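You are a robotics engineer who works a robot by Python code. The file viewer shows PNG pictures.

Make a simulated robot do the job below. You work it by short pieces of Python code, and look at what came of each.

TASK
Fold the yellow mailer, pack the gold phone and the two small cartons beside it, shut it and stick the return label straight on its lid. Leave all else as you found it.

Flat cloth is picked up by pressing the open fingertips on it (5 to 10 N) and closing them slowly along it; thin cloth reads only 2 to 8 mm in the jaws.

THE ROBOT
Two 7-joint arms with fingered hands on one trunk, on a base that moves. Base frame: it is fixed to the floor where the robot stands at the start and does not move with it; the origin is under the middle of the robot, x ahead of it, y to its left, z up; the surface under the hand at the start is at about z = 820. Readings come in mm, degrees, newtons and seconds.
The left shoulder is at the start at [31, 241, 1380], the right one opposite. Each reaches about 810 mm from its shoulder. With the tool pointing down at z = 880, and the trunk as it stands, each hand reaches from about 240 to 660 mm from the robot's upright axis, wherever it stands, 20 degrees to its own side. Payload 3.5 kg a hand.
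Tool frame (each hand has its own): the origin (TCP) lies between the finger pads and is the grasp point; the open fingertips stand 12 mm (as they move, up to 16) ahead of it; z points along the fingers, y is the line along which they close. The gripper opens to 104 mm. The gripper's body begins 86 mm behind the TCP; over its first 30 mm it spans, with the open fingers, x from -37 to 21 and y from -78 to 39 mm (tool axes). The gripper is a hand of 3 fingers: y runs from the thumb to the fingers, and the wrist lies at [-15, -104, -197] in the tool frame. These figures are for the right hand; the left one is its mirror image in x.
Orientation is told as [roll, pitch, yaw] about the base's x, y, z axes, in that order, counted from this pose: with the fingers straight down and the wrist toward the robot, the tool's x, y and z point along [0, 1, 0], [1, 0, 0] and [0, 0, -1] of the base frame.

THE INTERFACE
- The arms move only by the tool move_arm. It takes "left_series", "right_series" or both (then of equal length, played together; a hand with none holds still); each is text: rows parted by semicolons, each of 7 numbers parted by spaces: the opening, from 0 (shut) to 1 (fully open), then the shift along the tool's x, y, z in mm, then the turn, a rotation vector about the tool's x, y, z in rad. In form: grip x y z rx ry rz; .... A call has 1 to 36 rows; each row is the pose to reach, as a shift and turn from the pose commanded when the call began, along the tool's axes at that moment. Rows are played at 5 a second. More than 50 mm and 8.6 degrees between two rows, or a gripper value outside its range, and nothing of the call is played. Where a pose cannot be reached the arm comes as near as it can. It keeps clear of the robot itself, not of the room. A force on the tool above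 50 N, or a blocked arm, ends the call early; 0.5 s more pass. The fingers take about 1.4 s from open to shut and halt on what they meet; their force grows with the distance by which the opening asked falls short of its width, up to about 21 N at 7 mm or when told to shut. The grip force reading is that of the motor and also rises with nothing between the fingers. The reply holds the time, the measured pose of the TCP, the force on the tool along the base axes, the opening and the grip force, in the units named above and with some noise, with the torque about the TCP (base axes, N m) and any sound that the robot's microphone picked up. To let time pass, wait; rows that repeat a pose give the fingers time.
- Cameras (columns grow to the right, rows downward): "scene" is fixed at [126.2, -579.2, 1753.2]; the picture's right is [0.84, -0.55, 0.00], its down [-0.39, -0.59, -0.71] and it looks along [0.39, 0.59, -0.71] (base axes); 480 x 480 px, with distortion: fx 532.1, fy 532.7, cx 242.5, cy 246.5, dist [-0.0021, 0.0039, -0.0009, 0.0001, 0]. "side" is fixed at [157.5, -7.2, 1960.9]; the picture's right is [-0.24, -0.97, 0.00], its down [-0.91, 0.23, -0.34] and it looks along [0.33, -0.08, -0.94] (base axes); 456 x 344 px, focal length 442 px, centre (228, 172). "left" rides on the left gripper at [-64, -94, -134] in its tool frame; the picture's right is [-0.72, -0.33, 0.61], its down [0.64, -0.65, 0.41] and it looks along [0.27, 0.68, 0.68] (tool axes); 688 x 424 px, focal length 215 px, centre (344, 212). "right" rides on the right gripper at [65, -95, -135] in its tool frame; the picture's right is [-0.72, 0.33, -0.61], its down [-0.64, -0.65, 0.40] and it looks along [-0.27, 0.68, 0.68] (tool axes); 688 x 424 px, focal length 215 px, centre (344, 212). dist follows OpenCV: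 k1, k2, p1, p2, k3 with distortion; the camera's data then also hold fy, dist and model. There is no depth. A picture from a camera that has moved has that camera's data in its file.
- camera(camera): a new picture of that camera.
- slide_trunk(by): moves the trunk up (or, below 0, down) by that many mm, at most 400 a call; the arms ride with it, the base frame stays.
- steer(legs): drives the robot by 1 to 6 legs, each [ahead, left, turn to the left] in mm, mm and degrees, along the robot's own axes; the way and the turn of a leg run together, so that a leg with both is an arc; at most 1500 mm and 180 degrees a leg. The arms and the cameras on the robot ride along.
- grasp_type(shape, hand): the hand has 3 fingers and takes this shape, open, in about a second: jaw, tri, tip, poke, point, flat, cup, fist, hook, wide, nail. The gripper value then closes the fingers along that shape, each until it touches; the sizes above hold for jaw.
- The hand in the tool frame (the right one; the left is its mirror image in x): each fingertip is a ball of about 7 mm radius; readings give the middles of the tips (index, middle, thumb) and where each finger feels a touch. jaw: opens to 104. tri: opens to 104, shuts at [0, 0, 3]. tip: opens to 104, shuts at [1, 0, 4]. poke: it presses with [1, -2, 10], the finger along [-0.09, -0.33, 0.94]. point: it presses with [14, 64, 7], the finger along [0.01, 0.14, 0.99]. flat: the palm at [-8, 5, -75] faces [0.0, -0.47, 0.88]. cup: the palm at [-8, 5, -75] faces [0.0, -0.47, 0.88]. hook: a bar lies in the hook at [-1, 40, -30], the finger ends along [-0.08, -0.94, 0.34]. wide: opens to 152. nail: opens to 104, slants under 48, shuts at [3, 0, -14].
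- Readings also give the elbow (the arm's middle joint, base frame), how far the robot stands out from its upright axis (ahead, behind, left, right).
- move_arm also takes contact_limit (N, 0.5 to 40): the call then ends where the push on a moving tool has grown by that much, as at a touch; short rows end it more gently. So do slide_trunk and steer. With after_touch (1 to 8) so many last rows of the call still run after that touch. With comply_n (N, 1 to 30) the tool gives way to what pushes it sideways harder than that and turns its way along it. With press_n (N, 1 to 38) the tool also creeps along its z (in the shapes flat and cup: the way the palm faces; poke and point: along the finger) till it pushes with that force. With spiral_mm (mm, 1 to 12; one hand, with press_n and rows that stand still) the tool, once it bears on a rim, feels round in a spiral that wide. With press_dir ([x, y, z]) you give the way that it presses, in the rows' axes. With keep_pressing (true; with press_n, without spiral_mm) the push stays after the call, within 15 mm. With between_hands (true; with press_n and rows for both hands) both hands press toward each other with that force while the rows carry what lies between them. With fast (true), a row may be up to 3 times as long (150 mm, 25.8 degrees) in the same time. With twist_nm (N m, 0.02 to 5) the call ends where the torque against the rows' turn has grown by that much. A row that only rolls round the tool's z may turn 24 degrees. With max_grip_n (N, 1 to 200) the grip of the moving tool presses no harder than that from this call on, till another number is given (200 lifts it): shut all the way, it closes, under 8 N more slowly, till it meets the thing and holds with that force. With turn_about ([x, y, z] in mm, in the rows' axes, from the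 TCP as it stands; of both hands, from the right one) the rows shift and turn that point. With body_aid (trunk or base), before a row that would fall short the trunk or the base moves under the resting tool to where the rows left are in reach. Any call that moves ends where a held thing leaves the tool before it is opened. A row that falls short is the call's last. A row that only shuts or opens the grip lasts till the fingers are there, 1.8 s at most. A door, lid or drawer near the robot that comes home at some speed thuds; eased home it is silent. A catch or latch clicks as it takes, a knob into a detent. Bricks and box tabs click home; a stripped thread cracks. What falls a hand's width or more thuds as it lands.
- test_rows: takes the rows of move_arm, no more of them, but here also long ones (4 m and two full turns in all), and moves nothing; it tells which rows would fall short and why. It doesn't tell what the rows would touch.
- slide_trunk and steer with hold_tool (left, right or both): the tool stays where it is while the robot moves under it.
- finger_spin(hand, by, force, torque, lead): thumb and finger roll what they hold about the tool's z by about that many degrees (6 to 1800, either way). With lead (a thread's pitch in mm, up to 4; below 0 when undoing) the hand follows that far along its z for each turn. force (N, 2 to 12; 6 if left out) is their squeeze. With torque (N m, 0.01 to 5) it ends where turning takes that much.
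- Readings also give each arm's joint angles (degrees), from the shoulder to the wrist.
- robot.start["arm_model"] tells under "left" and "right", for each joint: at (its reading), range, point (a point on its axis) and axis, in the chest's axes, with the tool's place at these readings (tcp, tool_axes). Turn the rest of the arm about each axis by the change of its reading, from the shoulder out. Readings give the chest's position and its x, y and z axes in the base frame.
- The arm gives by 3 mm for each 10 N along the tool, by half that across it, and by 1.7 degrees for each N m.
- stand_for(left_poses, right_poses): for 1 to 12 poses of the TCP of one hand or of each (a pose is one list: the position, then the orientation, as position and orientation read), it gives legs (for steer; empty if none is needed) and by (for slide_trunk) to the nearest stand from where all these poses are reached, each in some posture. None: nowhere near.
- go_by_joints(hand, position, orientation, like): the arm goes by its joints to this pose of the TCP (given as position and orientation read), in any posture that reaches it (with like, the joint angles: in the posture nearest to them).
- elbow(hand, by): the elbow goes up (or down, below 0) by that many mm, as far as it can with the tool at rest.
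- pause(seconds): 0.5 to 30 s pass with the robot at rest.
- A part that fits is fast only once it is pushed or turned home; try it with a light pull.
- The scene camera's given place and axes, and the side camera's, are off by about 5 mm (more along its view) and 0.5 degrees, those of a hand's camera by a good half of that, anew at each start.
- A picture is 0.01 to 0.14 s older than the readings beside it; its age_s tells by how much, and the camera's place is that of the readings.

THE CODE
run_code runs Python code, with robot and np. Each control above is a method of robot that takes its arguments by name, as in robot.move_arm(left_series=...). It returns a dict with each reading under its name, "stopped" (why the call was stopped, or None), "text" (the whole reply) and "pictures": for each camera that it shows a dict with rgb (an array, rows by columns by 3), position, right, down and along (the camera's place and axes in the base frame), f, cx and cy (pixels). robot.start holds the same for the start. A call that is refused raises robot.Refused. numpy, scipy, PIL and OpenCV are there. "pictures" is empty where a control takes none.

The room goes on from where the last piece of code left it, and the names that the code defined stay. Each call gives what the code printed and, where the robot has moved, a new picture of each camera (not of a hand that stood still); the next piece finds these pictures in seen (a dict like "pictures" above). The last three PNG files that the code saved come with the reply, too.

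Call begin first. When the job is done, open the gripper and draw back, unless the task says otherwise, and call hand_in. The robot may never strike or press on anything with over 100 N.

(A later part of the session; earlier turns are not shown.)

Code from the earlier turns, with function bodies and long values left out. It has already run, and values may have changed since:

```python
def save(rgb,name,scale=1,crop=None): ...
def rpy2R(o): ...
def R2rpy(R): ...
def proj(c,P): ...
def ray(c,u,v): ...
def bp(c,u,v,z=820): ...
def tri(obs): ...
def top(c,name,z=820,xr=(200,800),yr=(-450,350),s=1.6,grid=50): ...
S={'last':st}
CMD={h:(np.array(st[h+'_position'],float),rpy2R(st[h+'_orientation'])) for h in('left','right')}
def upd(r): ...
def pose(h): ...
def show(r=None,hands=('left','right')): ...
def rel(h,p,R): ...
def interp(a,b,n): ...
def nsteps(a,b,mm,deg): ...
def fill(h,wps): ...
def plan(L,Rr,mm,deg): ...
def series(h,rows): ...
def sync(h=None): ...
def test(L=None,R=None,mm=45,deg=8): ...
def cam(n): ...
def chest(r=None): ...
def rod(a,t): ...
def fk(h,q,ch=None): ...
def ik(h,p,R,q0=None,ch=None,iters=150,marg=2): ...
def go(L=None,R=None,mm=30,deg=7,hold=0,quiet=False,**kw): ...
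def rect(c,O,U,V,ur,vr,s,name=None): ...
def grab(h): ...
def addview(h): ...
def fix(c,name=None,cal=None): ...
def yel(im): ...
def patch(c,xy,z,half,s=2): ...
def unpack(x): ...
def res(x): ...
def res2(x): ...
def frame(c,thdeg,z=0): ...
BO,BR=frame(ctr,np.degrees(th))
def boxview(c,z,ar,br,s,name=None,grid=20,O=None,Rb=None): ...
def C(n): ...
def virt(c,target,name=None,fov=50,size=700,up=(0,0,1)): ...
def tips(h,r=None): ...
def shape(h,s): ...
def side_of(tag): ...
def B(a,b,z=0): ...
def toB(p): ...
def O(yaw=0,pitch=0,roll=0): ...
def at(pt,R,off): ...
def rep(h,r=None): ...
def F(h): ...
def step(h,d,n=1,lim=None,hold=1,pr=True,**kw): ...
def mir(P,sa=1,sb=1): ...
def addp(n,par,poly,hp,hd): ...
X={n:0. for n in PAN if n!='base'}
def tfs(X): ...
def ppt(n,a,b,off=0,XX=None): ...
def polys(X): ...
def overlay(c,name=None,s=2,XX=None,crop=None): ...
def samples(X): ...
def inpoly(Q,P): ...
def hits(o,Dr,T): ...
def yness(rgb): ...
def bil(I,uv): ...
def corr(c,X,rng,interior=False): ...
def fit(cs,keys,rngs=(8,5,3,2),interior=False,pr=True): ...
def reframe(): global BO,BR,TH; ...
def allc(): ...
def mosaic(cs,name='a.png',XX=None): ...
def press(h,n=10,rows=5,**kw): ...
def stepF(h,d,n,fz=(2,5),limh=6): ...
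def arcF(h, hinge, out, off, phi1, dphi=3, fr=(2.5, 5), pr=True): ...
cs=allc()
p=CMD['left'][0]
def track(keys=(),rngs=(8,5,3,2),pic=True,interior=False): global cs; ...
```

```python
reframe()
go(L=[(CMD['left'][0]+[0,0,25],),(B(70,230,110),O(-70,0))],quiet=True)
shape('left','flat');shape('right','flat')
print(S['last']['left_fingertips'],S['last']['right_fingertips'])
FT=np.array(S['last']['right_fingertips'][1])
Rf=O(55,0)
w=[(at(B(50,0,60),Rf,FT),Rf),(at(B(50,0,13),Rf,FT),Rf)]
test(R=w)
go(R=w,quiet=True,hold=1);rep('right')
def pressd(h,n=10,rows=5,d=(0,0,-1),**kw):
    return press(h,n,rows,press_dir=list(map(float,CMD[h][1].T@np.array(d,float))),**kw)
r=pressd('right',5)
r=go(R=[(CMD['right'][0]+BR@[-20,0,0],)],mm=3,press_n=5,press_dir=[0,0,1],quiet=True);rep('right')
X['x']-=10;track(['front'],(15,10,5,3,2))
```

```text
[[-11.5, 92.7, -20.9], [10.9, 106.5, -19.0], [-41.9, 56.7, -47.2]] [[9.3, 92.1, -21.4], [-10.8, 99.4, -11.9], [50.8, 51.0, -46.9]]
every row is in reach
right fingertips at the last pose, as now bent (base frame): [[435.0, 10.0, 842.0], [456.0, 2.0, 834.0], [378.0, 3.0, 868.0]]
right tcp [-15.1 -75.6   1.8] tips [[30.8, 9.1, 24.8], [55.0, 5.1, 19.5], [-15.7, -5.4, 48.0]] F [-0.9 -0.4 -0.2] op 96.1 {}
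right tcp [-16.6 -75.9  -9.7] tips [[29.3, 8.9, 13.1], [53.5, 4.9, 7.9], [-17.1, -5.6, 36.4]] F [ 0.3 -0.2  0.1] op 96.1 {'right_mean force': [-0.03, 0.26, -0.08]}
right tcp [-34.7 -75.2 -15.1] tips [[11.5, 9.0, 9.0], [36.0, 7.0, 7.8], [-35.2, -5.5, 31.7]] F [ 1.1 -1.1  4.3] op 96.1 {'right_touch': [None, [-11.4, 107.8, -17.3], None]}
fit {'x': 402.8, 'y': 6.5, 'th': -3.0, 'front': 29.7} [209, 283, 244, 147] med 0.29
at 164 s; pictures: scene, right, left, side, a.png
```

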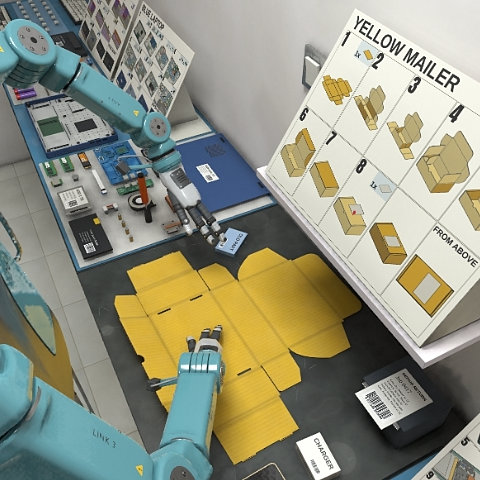

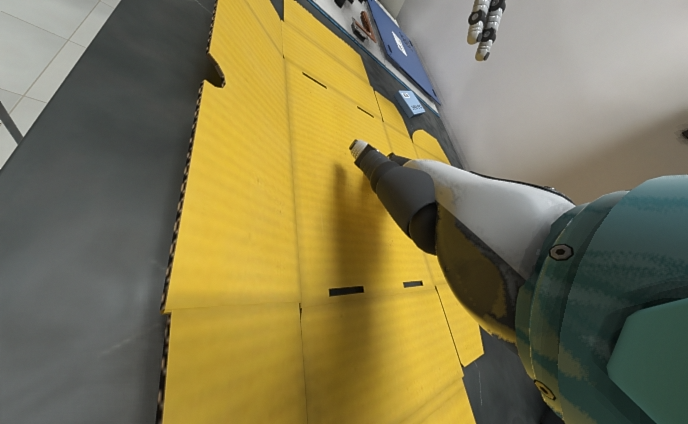

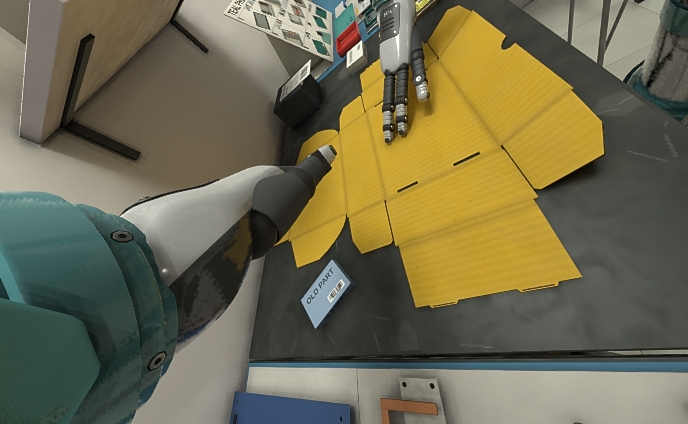

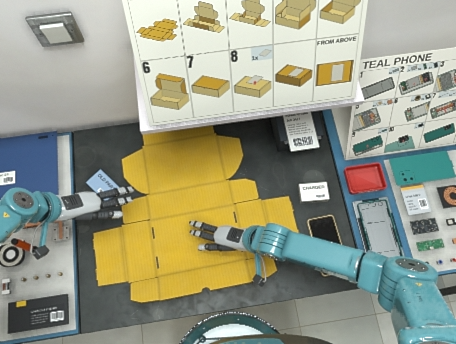

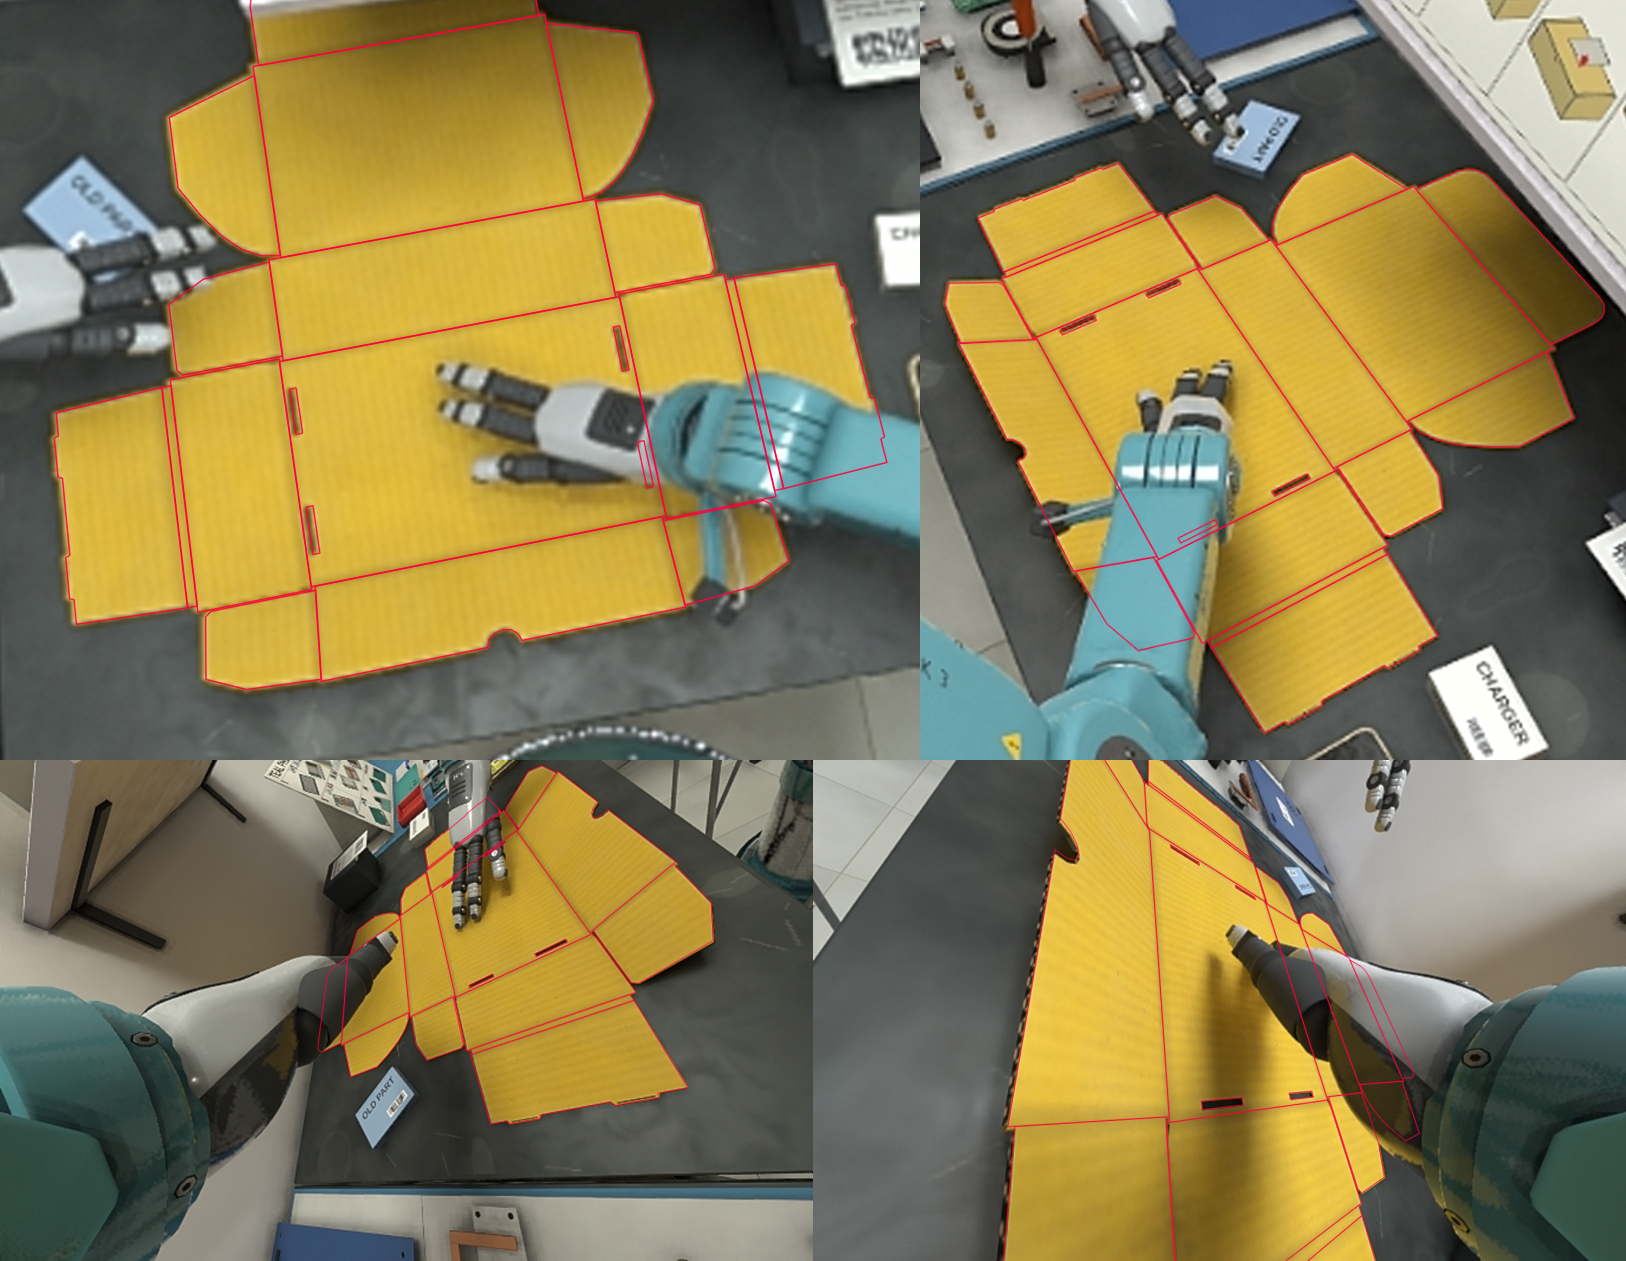

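```python
r=go(R=[(CMD['right'][0]+BR@[-62,0,0],)],mm=4,press_n=6,press_dir=[0,0,1],quiet=True);rep('right')
def search(keys,grids,cs):
    import itertools
    best=None
    for v in itertools.product(*grids):
        XX=dict(X);XX.update(zip(keys,v));sc=0
        for c in cs: sc+=len(corr(c,XX,2.0)[0])
        if best is None or sc>best[0]: best=(sc,v)
    X.update(zip(keys,map(float,best[1])));print('search',best)
cs=allc();search(['x'],[np.arange(335,406,5)],cs[:2]);fit(cs,['x','y','th','front'],(12,8,5,3,2));mosaic(cs)
```

```text
right tcp [-95.8 -74.2 -13.6] tips [[-49.5, 9.6, 11.7], [-26.0, 4.7, 7.1], [-96.5, -4.9, 33.9]] F [ 1.5 -0.7  6.3] op 96.1 {'right_touch': [None, [-11.1, 105.3, -14.0], None]}
search (516, (np.int64(385),))
fit {'x': 384.7, 'y': 6.0, 'th': -2.6, 'front': 27.2} [221, 293, 238, 169] med 0.31
at 168 s; pictures: scene, right, side, a.png
```

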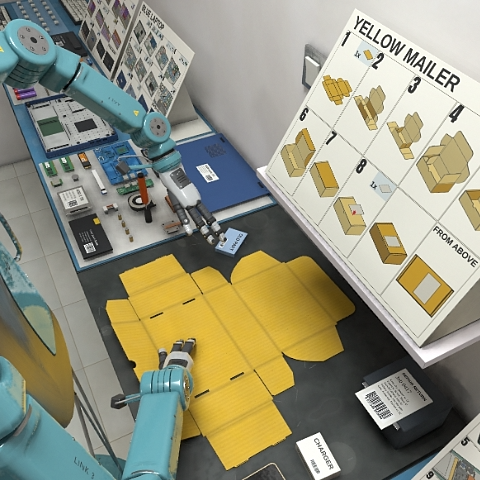

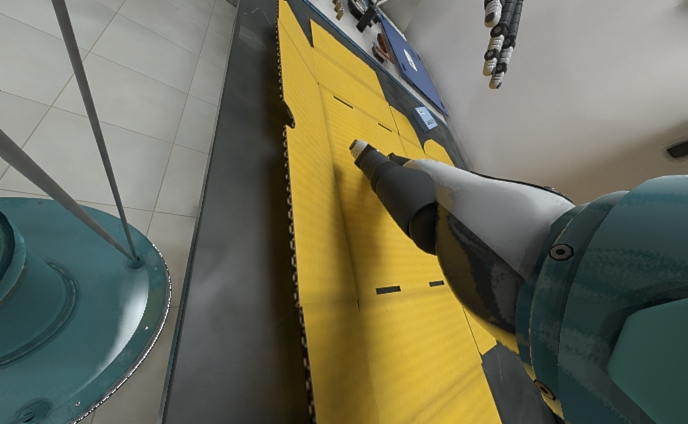

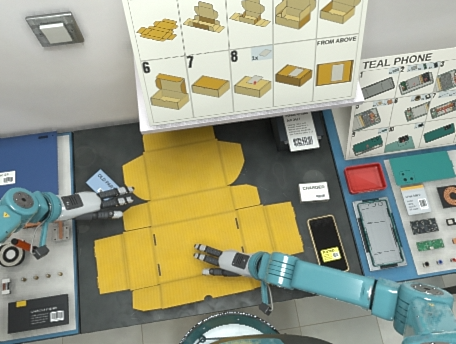

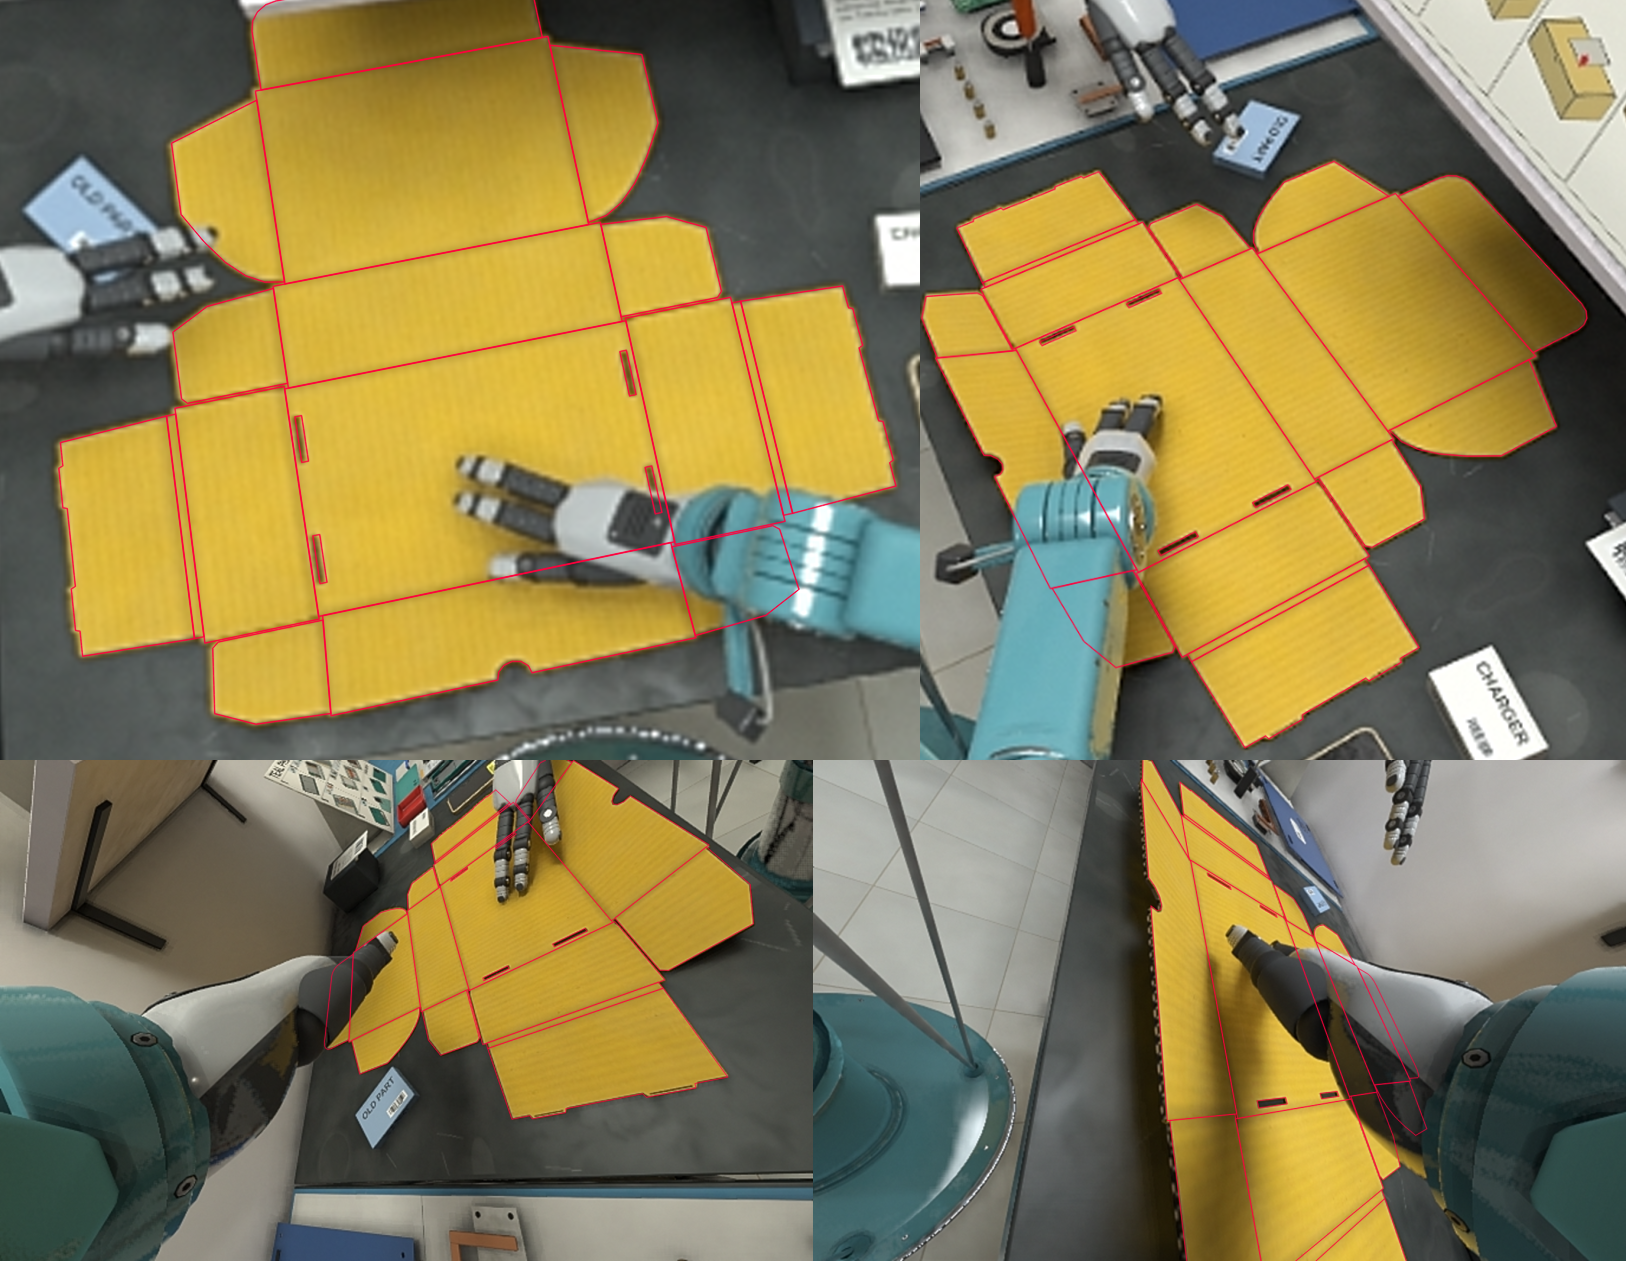

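```python
reframe()
go(R=[(CMD['right'][0]+[0,0,40],)],quiet=True)
r=upd(robot.slide_trunk(by=-120,hold_tool='both'));print(r['text']);sync()
```

```text
!! right off by 5.2 mm 1.5 deg [-0.8 -1.8 -4.8]
time_s: 171.1
left_position: [489.1, 232.8, 930.0]
left_orientation: [-0.1, 0.7, -73.7]
left_contact_force: [-0.6, -0.5, -0.7]
left_ft_torque: [-0.02, -0.01, -0.01]
left_opening: 0.1
left_finger_force: 0.0
left_shape: flat
left_fingertips: [[-11.5, 92.7, -20.9], [10.9, 106.5, -19.0], [-41.5, 56.8, -46.4]]
left_joint angles: [110.4, 43.7, -141.3, 88.8, -26.3, 30.2, 102.5]
left_elbow: [280.2, 435.8, 1301.6]
right_position: [306.6, -65.4, 842.3]
right_orientation: [0.0, 0.3, 52.0]
right_contact_force: [0.7, -0.4, 0.0]
right_ft_torque: [-0.03, 0.01, -0.01]
right_opening: 96.1
right_finger_force: 0.2
right_shape: flat
right_fingertips: [[10.8, 95.6, -23.5], [-11.0, 105.7, -19.4], [40.6, 57.0, -46.5]]
right_joint angles: [21.3, 38.4, -60.1, 127.0, 22.4, -63.5, 17.8]
right_elbow: [138.6, -407.8, 1021.6]
trunk travel left (down, up): [-356.0, 398.0]
robot x, y, heading: [-0.4, -2.1, -0.1]
stands out: [541.0, 240.0, 513.0, 480.0]
chest position: [31.1, 1.0, 1262.0]
chest axes: [[0.9962, 0.0, -0.0869], [0.0, 1.0, 0.0], [0.0869, 0.0, 0.9962]]
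at 171 s; pictures: scene, right, side
```

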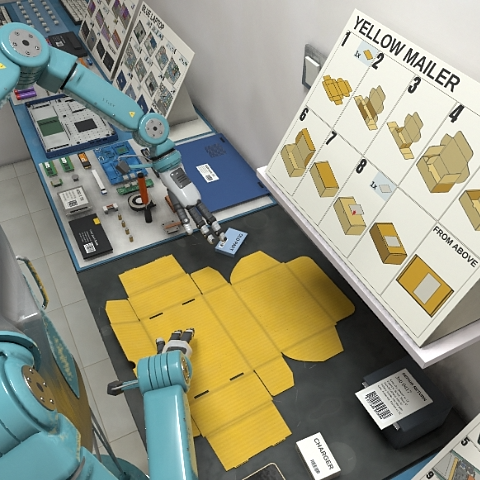

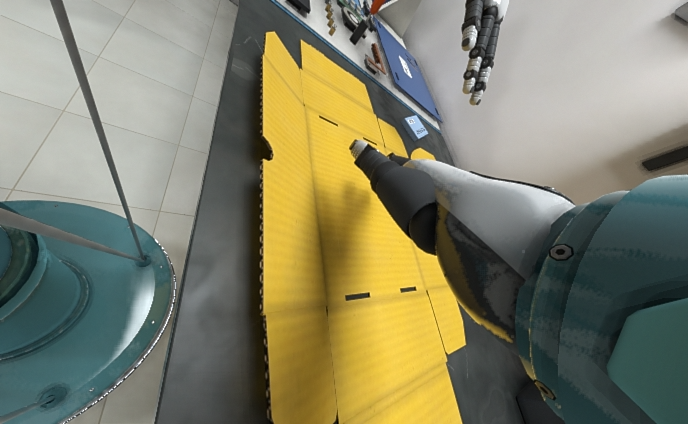

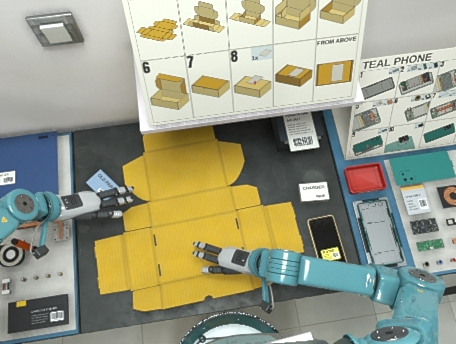

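```python
LI=np.array([-11.5,92.7,-20.9]);RM=np.array([-11.,105.7,-19.4])
def sweep_pose(be,lam,yaw,back=14,ac=222,bt=146):
    XX=dict(X);XX.update(back=be,lid=lam,rx=0,ry=0,z=0)
    Rr=O(yaw,0);q=ppt('lid',ac,bt,-back,XX)
    return (at(q,Rr,LI),Rr)
W=[(at(B(205,200,45),O(-65),LI),O(-65)),(at(B(215,146,25),O(-65),LI),O(-65))]+[sweep_pose(be,14,yw,-5) for be,yw in((20,-68),(40,-75),(60,-85),(80,-90),(100,-90),(120,-90))]
test(L=W)
q=None
for p,R in W:
    q,e,ea,pts=ik('left',p,R,q);print(q,round(e,1),pts[3],pts[5])
Rf=O(78)
test(R=[(at(B(-124,0,50),Rf,RM),Rf),(at(B(-128,0,8),Rf,RM),Rf)])
```

```text
every row is in reach
left fingertips at the last pose, as now bent (base frame): [[375.0, 151.0, 935.0], [397.0, 137.0, 933.0], [347.0, 188.0, 961.0]]
[  83.1   32.1 -125.3   41.8  -16.4   47.4   86.7] 0.1 [ 309.7  382.  1188.9] [ 547.8  388.9 1041.8]
[  80.6   25.2 -125.3   39.3  -16.1   43.4   89.6] 0.1 [ 320.8  348.8 1174. ] [ 555.3  334.5 1021.9]
[  89.8   30.8 -128.5   52.8  -18.9   42.2   93.1] 0.0 [ 318.8  376.7 1218.1] [ 552.5  337.6 1069.1]
[  97.1   35.3 -130.4   62.4  -21.7   45.2   92.2] 0.1 [ 310.2  398.1 1251.3] [ 544.4  342.5 1108.5]
[ 101.8   38.5 -131.    68.9  -24.4   50.7   88. ] 0.0 [ 301.   412.3 1271.1] [ 535.6  344.3 1134.4]
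[ 106.9   43.9 -133.7   81.3  -28.    48.7   87.9] 0.0 [ 281.6  435.9 1288.6] [ 502.9  344.2 1143.9]
[ 111.2   50.4 -138.7   95.3  -32.7   41.3   90.9] 0.1 [ 255.6  461.8 1297.5] [ 452.9  346.5 1135.9]
[ 111.6   54.6 -143.3  104.2  -37.1   34.2   91.6] 0.0 [ 238.5  477.3 1292.1] [ 408.7  348.4 1111. ]
every row is in reach
right fingertips at the last pose, as now bent (base frame): [[233.0, 8.0, 833.0], [256.0, 13.0, 829.0], [194.0, -22.0, 856.0]]
at 171 s; pictures: scene, side
```

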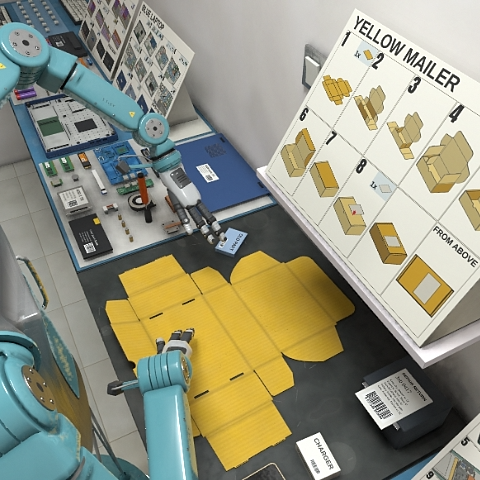

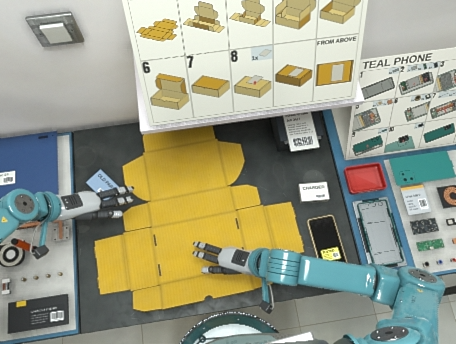

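```python
go(L=[(at(B(205,205,100),O(-65),LI),O(-65)),(at(B(205,205,48),O(-65),LI),O(-65))],R=[(at(B(-60,0,70),Rf,RM),Rf),(at(B(-120,0,48),Rf,RM),Rf)],quiet=True,hold=2)
rep('left');rep('right')
r=go(R=[(at(B(-122,0,30),Rf,RM),),(at(B(-126,0,12),Rf,RM),)],mm=3,hold=2,quiet=True,contact_limit=12);rep('right')
cs=allc();X['ry']=-12;X['z']=74*np.sin(np.radians(12));X['back']=-4;X['front']=15
mosaic(cs)
```

```text
left tcp [177.  293.4  27.8] tips [[206.2, 204.6, 48.6], [232.3, 201.7, 46.6], [163.9, 224.4, 74.3]] F [ 0.4  0.4 -0.3] op 0.1 {'left_mean force': [0.21, 0.15, -0.26]}
right tcp [-153.1 -100.6   30.8] tips [[-144.1, -4.8, 54.3], [-120.7, 0.6, 50.2], [-181.2, -36.5, 77.2]] F [-0.2  0.5  0.2] op 96.1 {'right_mean force': [0.19, -0.09, 0.17]}
right tcp [-158.4  -99.4   -5.8] tips [[-149.6, -3.8, 18.7], [-126.9, 2.6, 16.7], [-186.8, -35.7, 41.2]] F [-0.   0.3  2.8] op 96.1 {'right_mean force': [-0.07, 0.72, 2.47], 'right_touch': [None, [-10.6, 107.6, -16.4], None]}
at 177 s; pictures: scene, right, left, side, a.png
```

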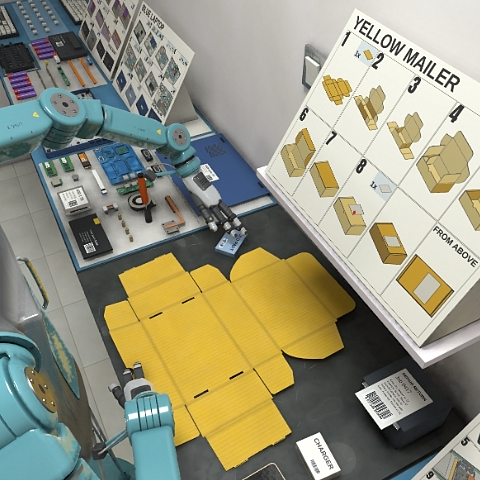

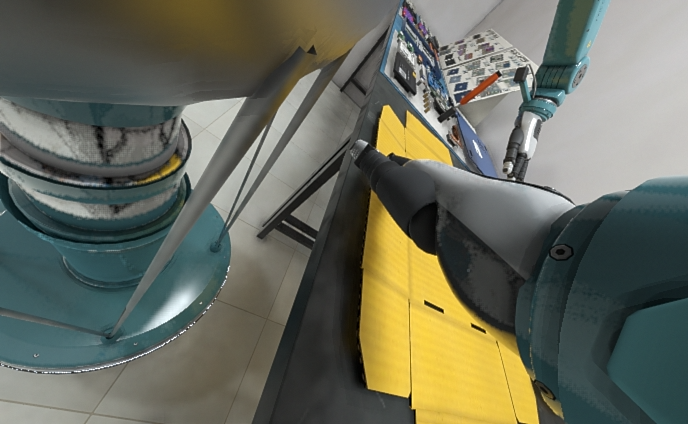

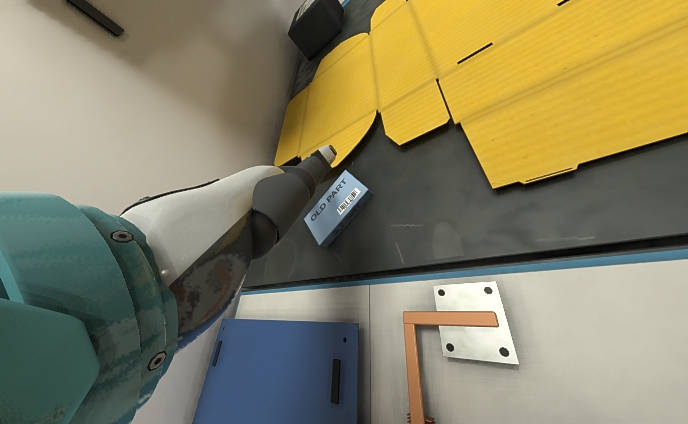

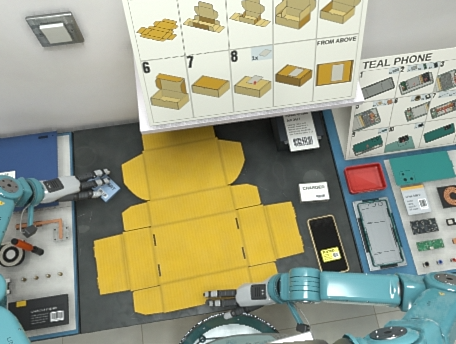

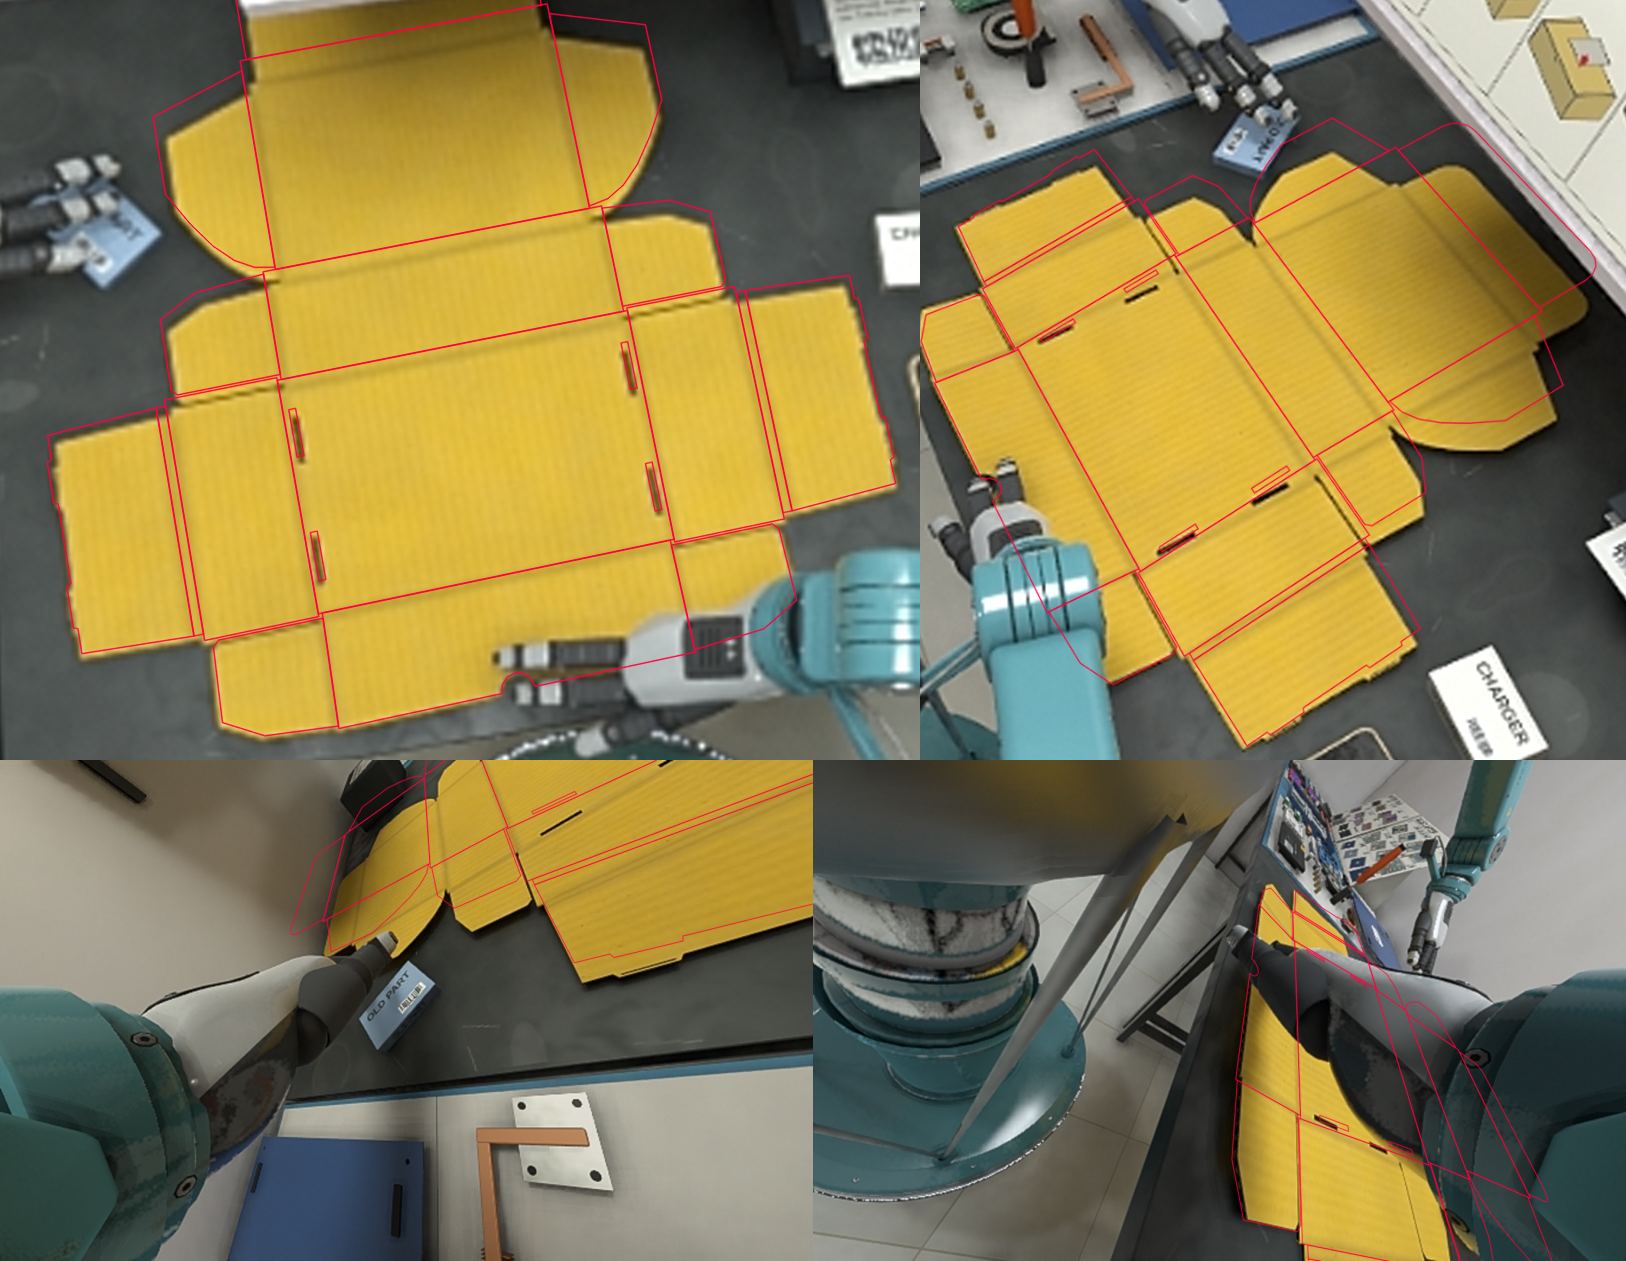

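```python
r=step('right',[0,0,-2],6,lim=6);rep('right')
X.update(ry=-8,z=74*np.sin(np.radians(8)),back=-3,front=10,lid=-1)
cs=allc();fit(cs,['x','y','th','z','ry','front','back','lid','dustL','dustR','tuck','sideL','sideR'],(15,12,8,5,3,2));mosaic(cs)
print(toB(ppt('dustL',208,166)),toB(ppt('dustL',261,166)))
```

```text
cmd [-158.7 -101.1   -9.4] meas [-158.9  -99.5   -7.8] F [0.4 0.1 3.2] [[None, [-9.5, 107.5, -14.2], None]]
 cmd [-158.7 -101.1  -11.4] meas [-158.6 -100.8  -10.5] F [0.1 1.3 2.8] [[None, [-10.5, 104.9, -14.1], None]]
 cmd [-158.7 -101.1  -13.4] meas [-158.3  -99.8  -11.2] F [-0.3  1.   3.2] [[None, [-10.4, 104.5, -14.0], None]]
 cmd [-158.7 -101.1  -15.4] meas [-158.4  -99.9  -12.9] F [-1.  -1.3  4.5] [[None, [-11.8, 105.9, -14.4], None]]
 cmd [-158.7 -101.1  -17.4] meas [-159.5 -100.4  -15.7] F [-0.3 -0.9  4.3] [[None, [-11.2, 107.3, -15.7], None]]
  !! right off by 3.2 mm 1.3 deg [-1.5  2.1  1.8]
 cmd [-158.7 -101.1  -19.4] meas [-160.4  -99.1  -17.6] F [ 0.1 -0.2  5.1] [[None, [-11.4, 108.0, -16.9], None]]
right tcp [-160.4  -99.1  -17.6] tips [[-151.4, -3.8, 7.8], [-128.2, 4.4, 7.4], [-188.8, -35.8, 29.8]] F [ 0.1 -0.2  5.1] op 96.1 {'right_touch': [None, [-11.4, 108.0, -16.9], None]}
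fit {'x': 384.1, 'y': 6.3, 'th': -2.4, 'z': 0.8, 'ry': -1.2, 'front': 1.5, 'back': -1.9, 'lid': 0.6, 'dustL': 0.2, 'dustR': 0.3, 'tuck': -1.4, 'sideL': 0.1, 'sideR': -0.2} [215, 301, 146, 112] med 0.29
[206.9 166.7   2.7] [259.9 166.9   2.6]
at 182 s; pictures: scene, right, side, a.png
```

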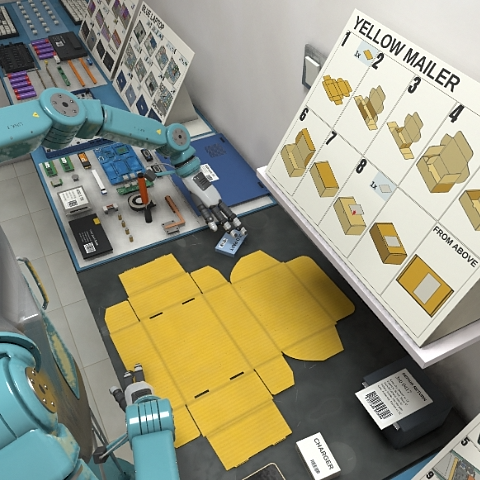

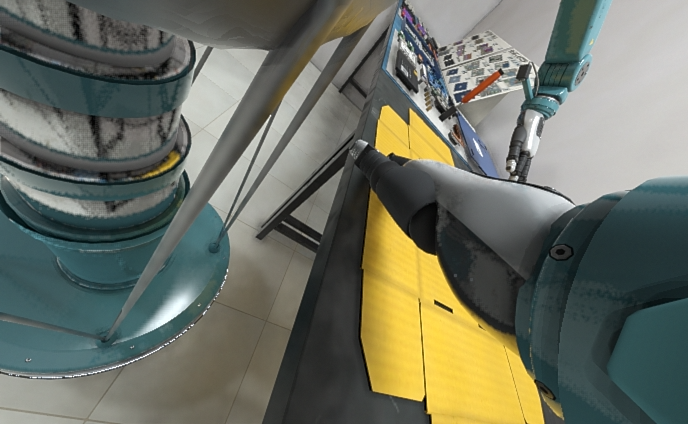

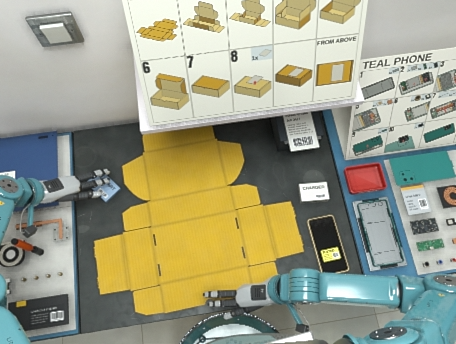

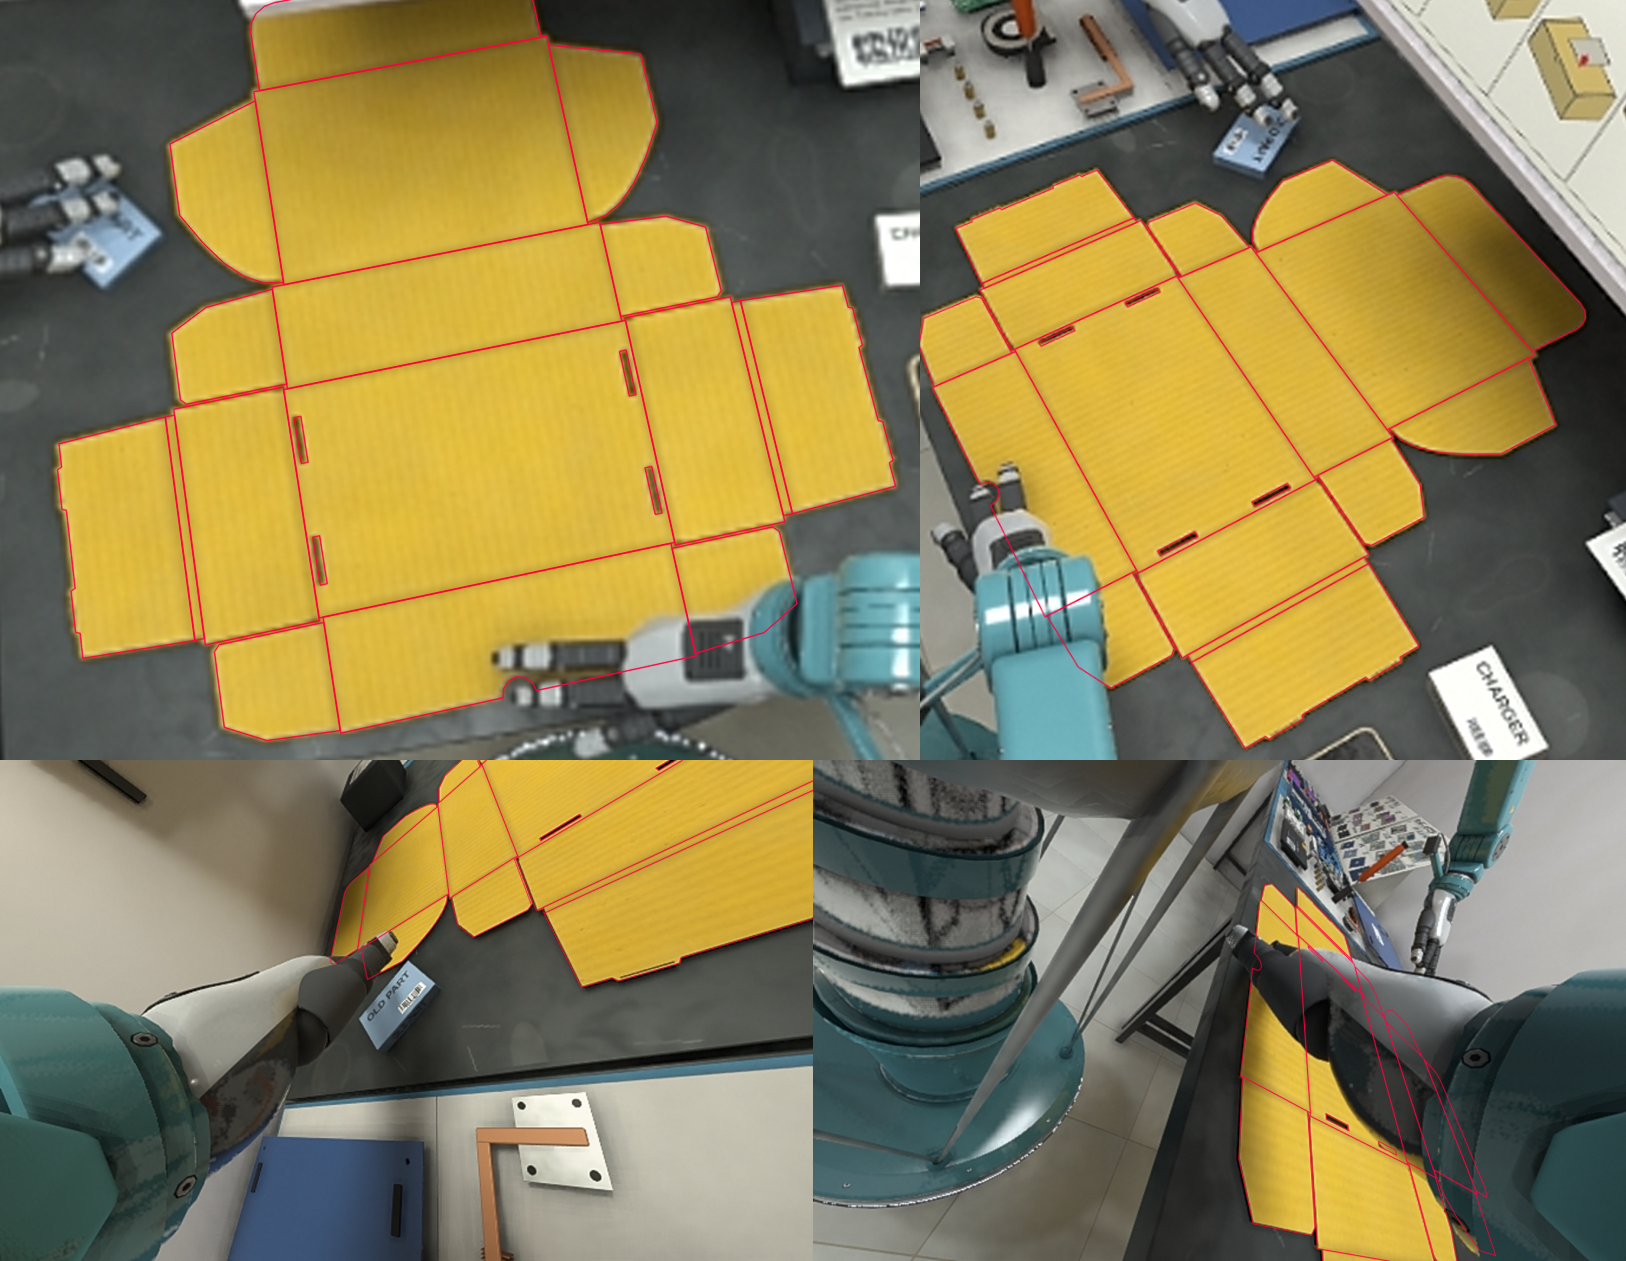

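```python
go(R=[(CMD['right'][0]+[0,0,30],),(at(B(20,40,90),O(60),RM),O(60))],mm=15,quiet=True,hold=1)
X.update(z=0,ry=0,back=0,lid=0,dustL=0,dustR=0,tuck=0,sideL=0,sideR=0,front=12)
track(['front'],pic=False);reframe()
go(L=[(at(B(205,205,120),O(-65),LI),O(-65))],quiet=True)
shape('right','jaw');shape('left','nail')
go(R=[(B(15,40,30),O(50)),(B(15,40,16),O(50))],quiet=True,hold=1);press('right',15,8)
go(L=[(B(190,170,90),O(-20,0),0.5)],quiet=True,hold=2)
print(S['last']['left_fingertips'])
NI=np.array(S['last']['left_fingertips'][0]);Rn=O(0,8)
w=[(at(B(291,122,40),Rn,NI),Rn),(at(B(291,122,13),Rn,NI),Rn)]
test(L=w);print(ik('left',*w[1])[3])
```

```text
fit {'x': 383.2, 'y': 2.1, 'th': -1.7, 'front': 12.0} [217, 274, 143, 175] med 0.27
right tcp [16.  41.9 10.8] tips [[49.5, 90.2, 9.3], [62.0, 78.4, 8.8], [-22.6, -3.8, 8.5]] F [-3.5 -4.8 16.9] op 93.6 {'right_mean force': [-1.85, -2.84, 12.32], 'right_touch': [None, [-7.6, 61.7, 11.6], [0.3, -61.0, 7.7]]}
t 193.3 stopped None
  left [575.6, 203.8, 914.6] [-0.6, 0.0, -35.8] F [0.9, -0.4, 0.4] op 69.9 gf 4.6
  >> ['left hand out of reach, approached as far as the arm can: row 5 (row 5: joint 3, 7 at its end (1 is at the shoulder); short by 4.0 mm and 2.0 degrees)']
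[[0.0, 35.5, 1.8], [9.1, -3.6, -49.0], [0.1, -38.6, 2.5]]
left hand would fall short: row 1, 2 (row 1: joint 3, 7 at its end (1 is at the shoulder); short by 115.0 mm and 34.0 degrees; another posture of the arm reaches the last pose; with body_aid the robot looks for a place from which the rows are in reach)
left fingertips at the last pose, as now bent (base frame): [[684.0, 118.0, 832.0], [648.0, 127.0, 885.0], [604.0, 120.0, 842.0]]
[[  49.8  173.2 1258.3]
 [  49.8  240.2 1258.3]
 [ 134.3  232.8 1226.7]
 [ 321.8  198.8 1131.4]
 [ 414.   204.1 1116.5]
 [ 586.   181.  1040.7]
 [ 610.9  169.9  993.1]]
at 194 s; pictures: scene, right, left, side
```

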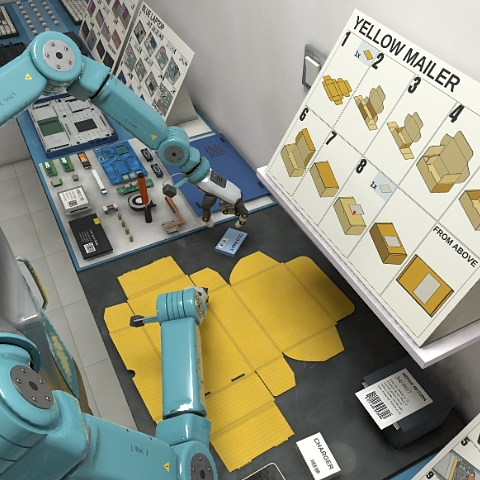

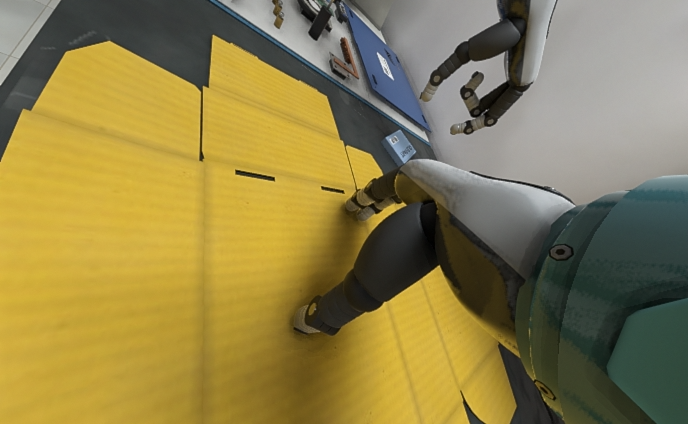

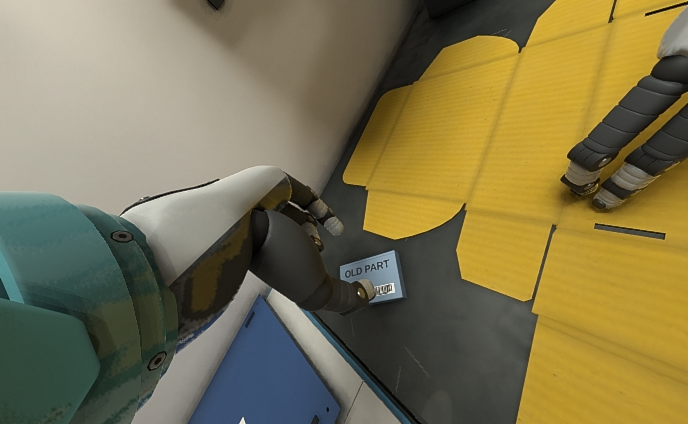

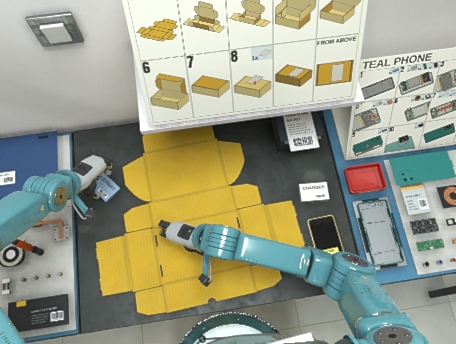

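```python
go(L=[([480,250,1040],O(-45,0),0.45)],quiet=True)
r=upd(robot.slide_trunk(by=-50,hold_tool='both'));sync();print(r['chest position'],r['stopped'],r.get('right_still pressing with'),F('right'))
q,e,ea,pts=ik('left',np.array([500,230,1000.]),O(-10,0),[30,25,-30,100,0,-75,40]);print(q,e,pts[3])
def gj(h,p,R,like=None):
    kw={} if like is None else dict(like=[float(x) for x in like])
    r=upd(robot.go_by_joints(hand=h,position=[float(x) for x in p],orientation=[float(x) for x in R2rpy(R)],**kw));sync(h);print(r['stopped'],r[h+'_joint angles'],r[h+'_elbow']);return r
r=gj('left',[480,250,1040],O(-20,0),q)
NI=np.array(S['last']['left_fingertips'][0]);print(NI);Rn=O(0,4.5)
w=[(at(B(280,160,80),Rn,NI),Rn),(at(B(291,122,40),Rn,NI),Rn),(at(B(291,122,13),Rn,NI),Rn)]
test(L=w);print(ik('left',*w[2]))
```

```text
[43.6, -1.6, 1212.5] None 15 [-1.6 -3.  13.5]
[  42.2   33.8  -18.9  120.4   38.5 -100.6   24. ] 0.0002665065012579353 [ 233.1  399.2 1017.1]
None [51.8, 51.8, -27.0, 121.9, 60.4, -90.1, 24.9] [219.2, 468.9, 1087.4]
[ -0.7  31.5 -13.4]
every row is in reach
left fingertips at the last pose, as now bent (base frame): [[676.0, 116.0, 833.0], [644.0, 127.0, 869.0], [615.0, 118.0, 838.0]]
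(array([ 58.6,   9.6, -48.7,  57.3,  23.5, -64.6,  34.3]), np.float64(0.02443142559896553), np.float64(0.0021343587572583977), array([[  63.4,  172. , 1210. ],
       [  63.4,  239. , 1210. ],
       [ 133.3,  254.1, 1154.7],
       [ 311.1,  268. , 1038.2],
       [ 397.1,  235.9, 1020. ],
       [ 557.1,  134.9, 1027.4],
       [ 586.6,  134. ,  981.1]]))
at 206 s; pictures: scene, left, side
```

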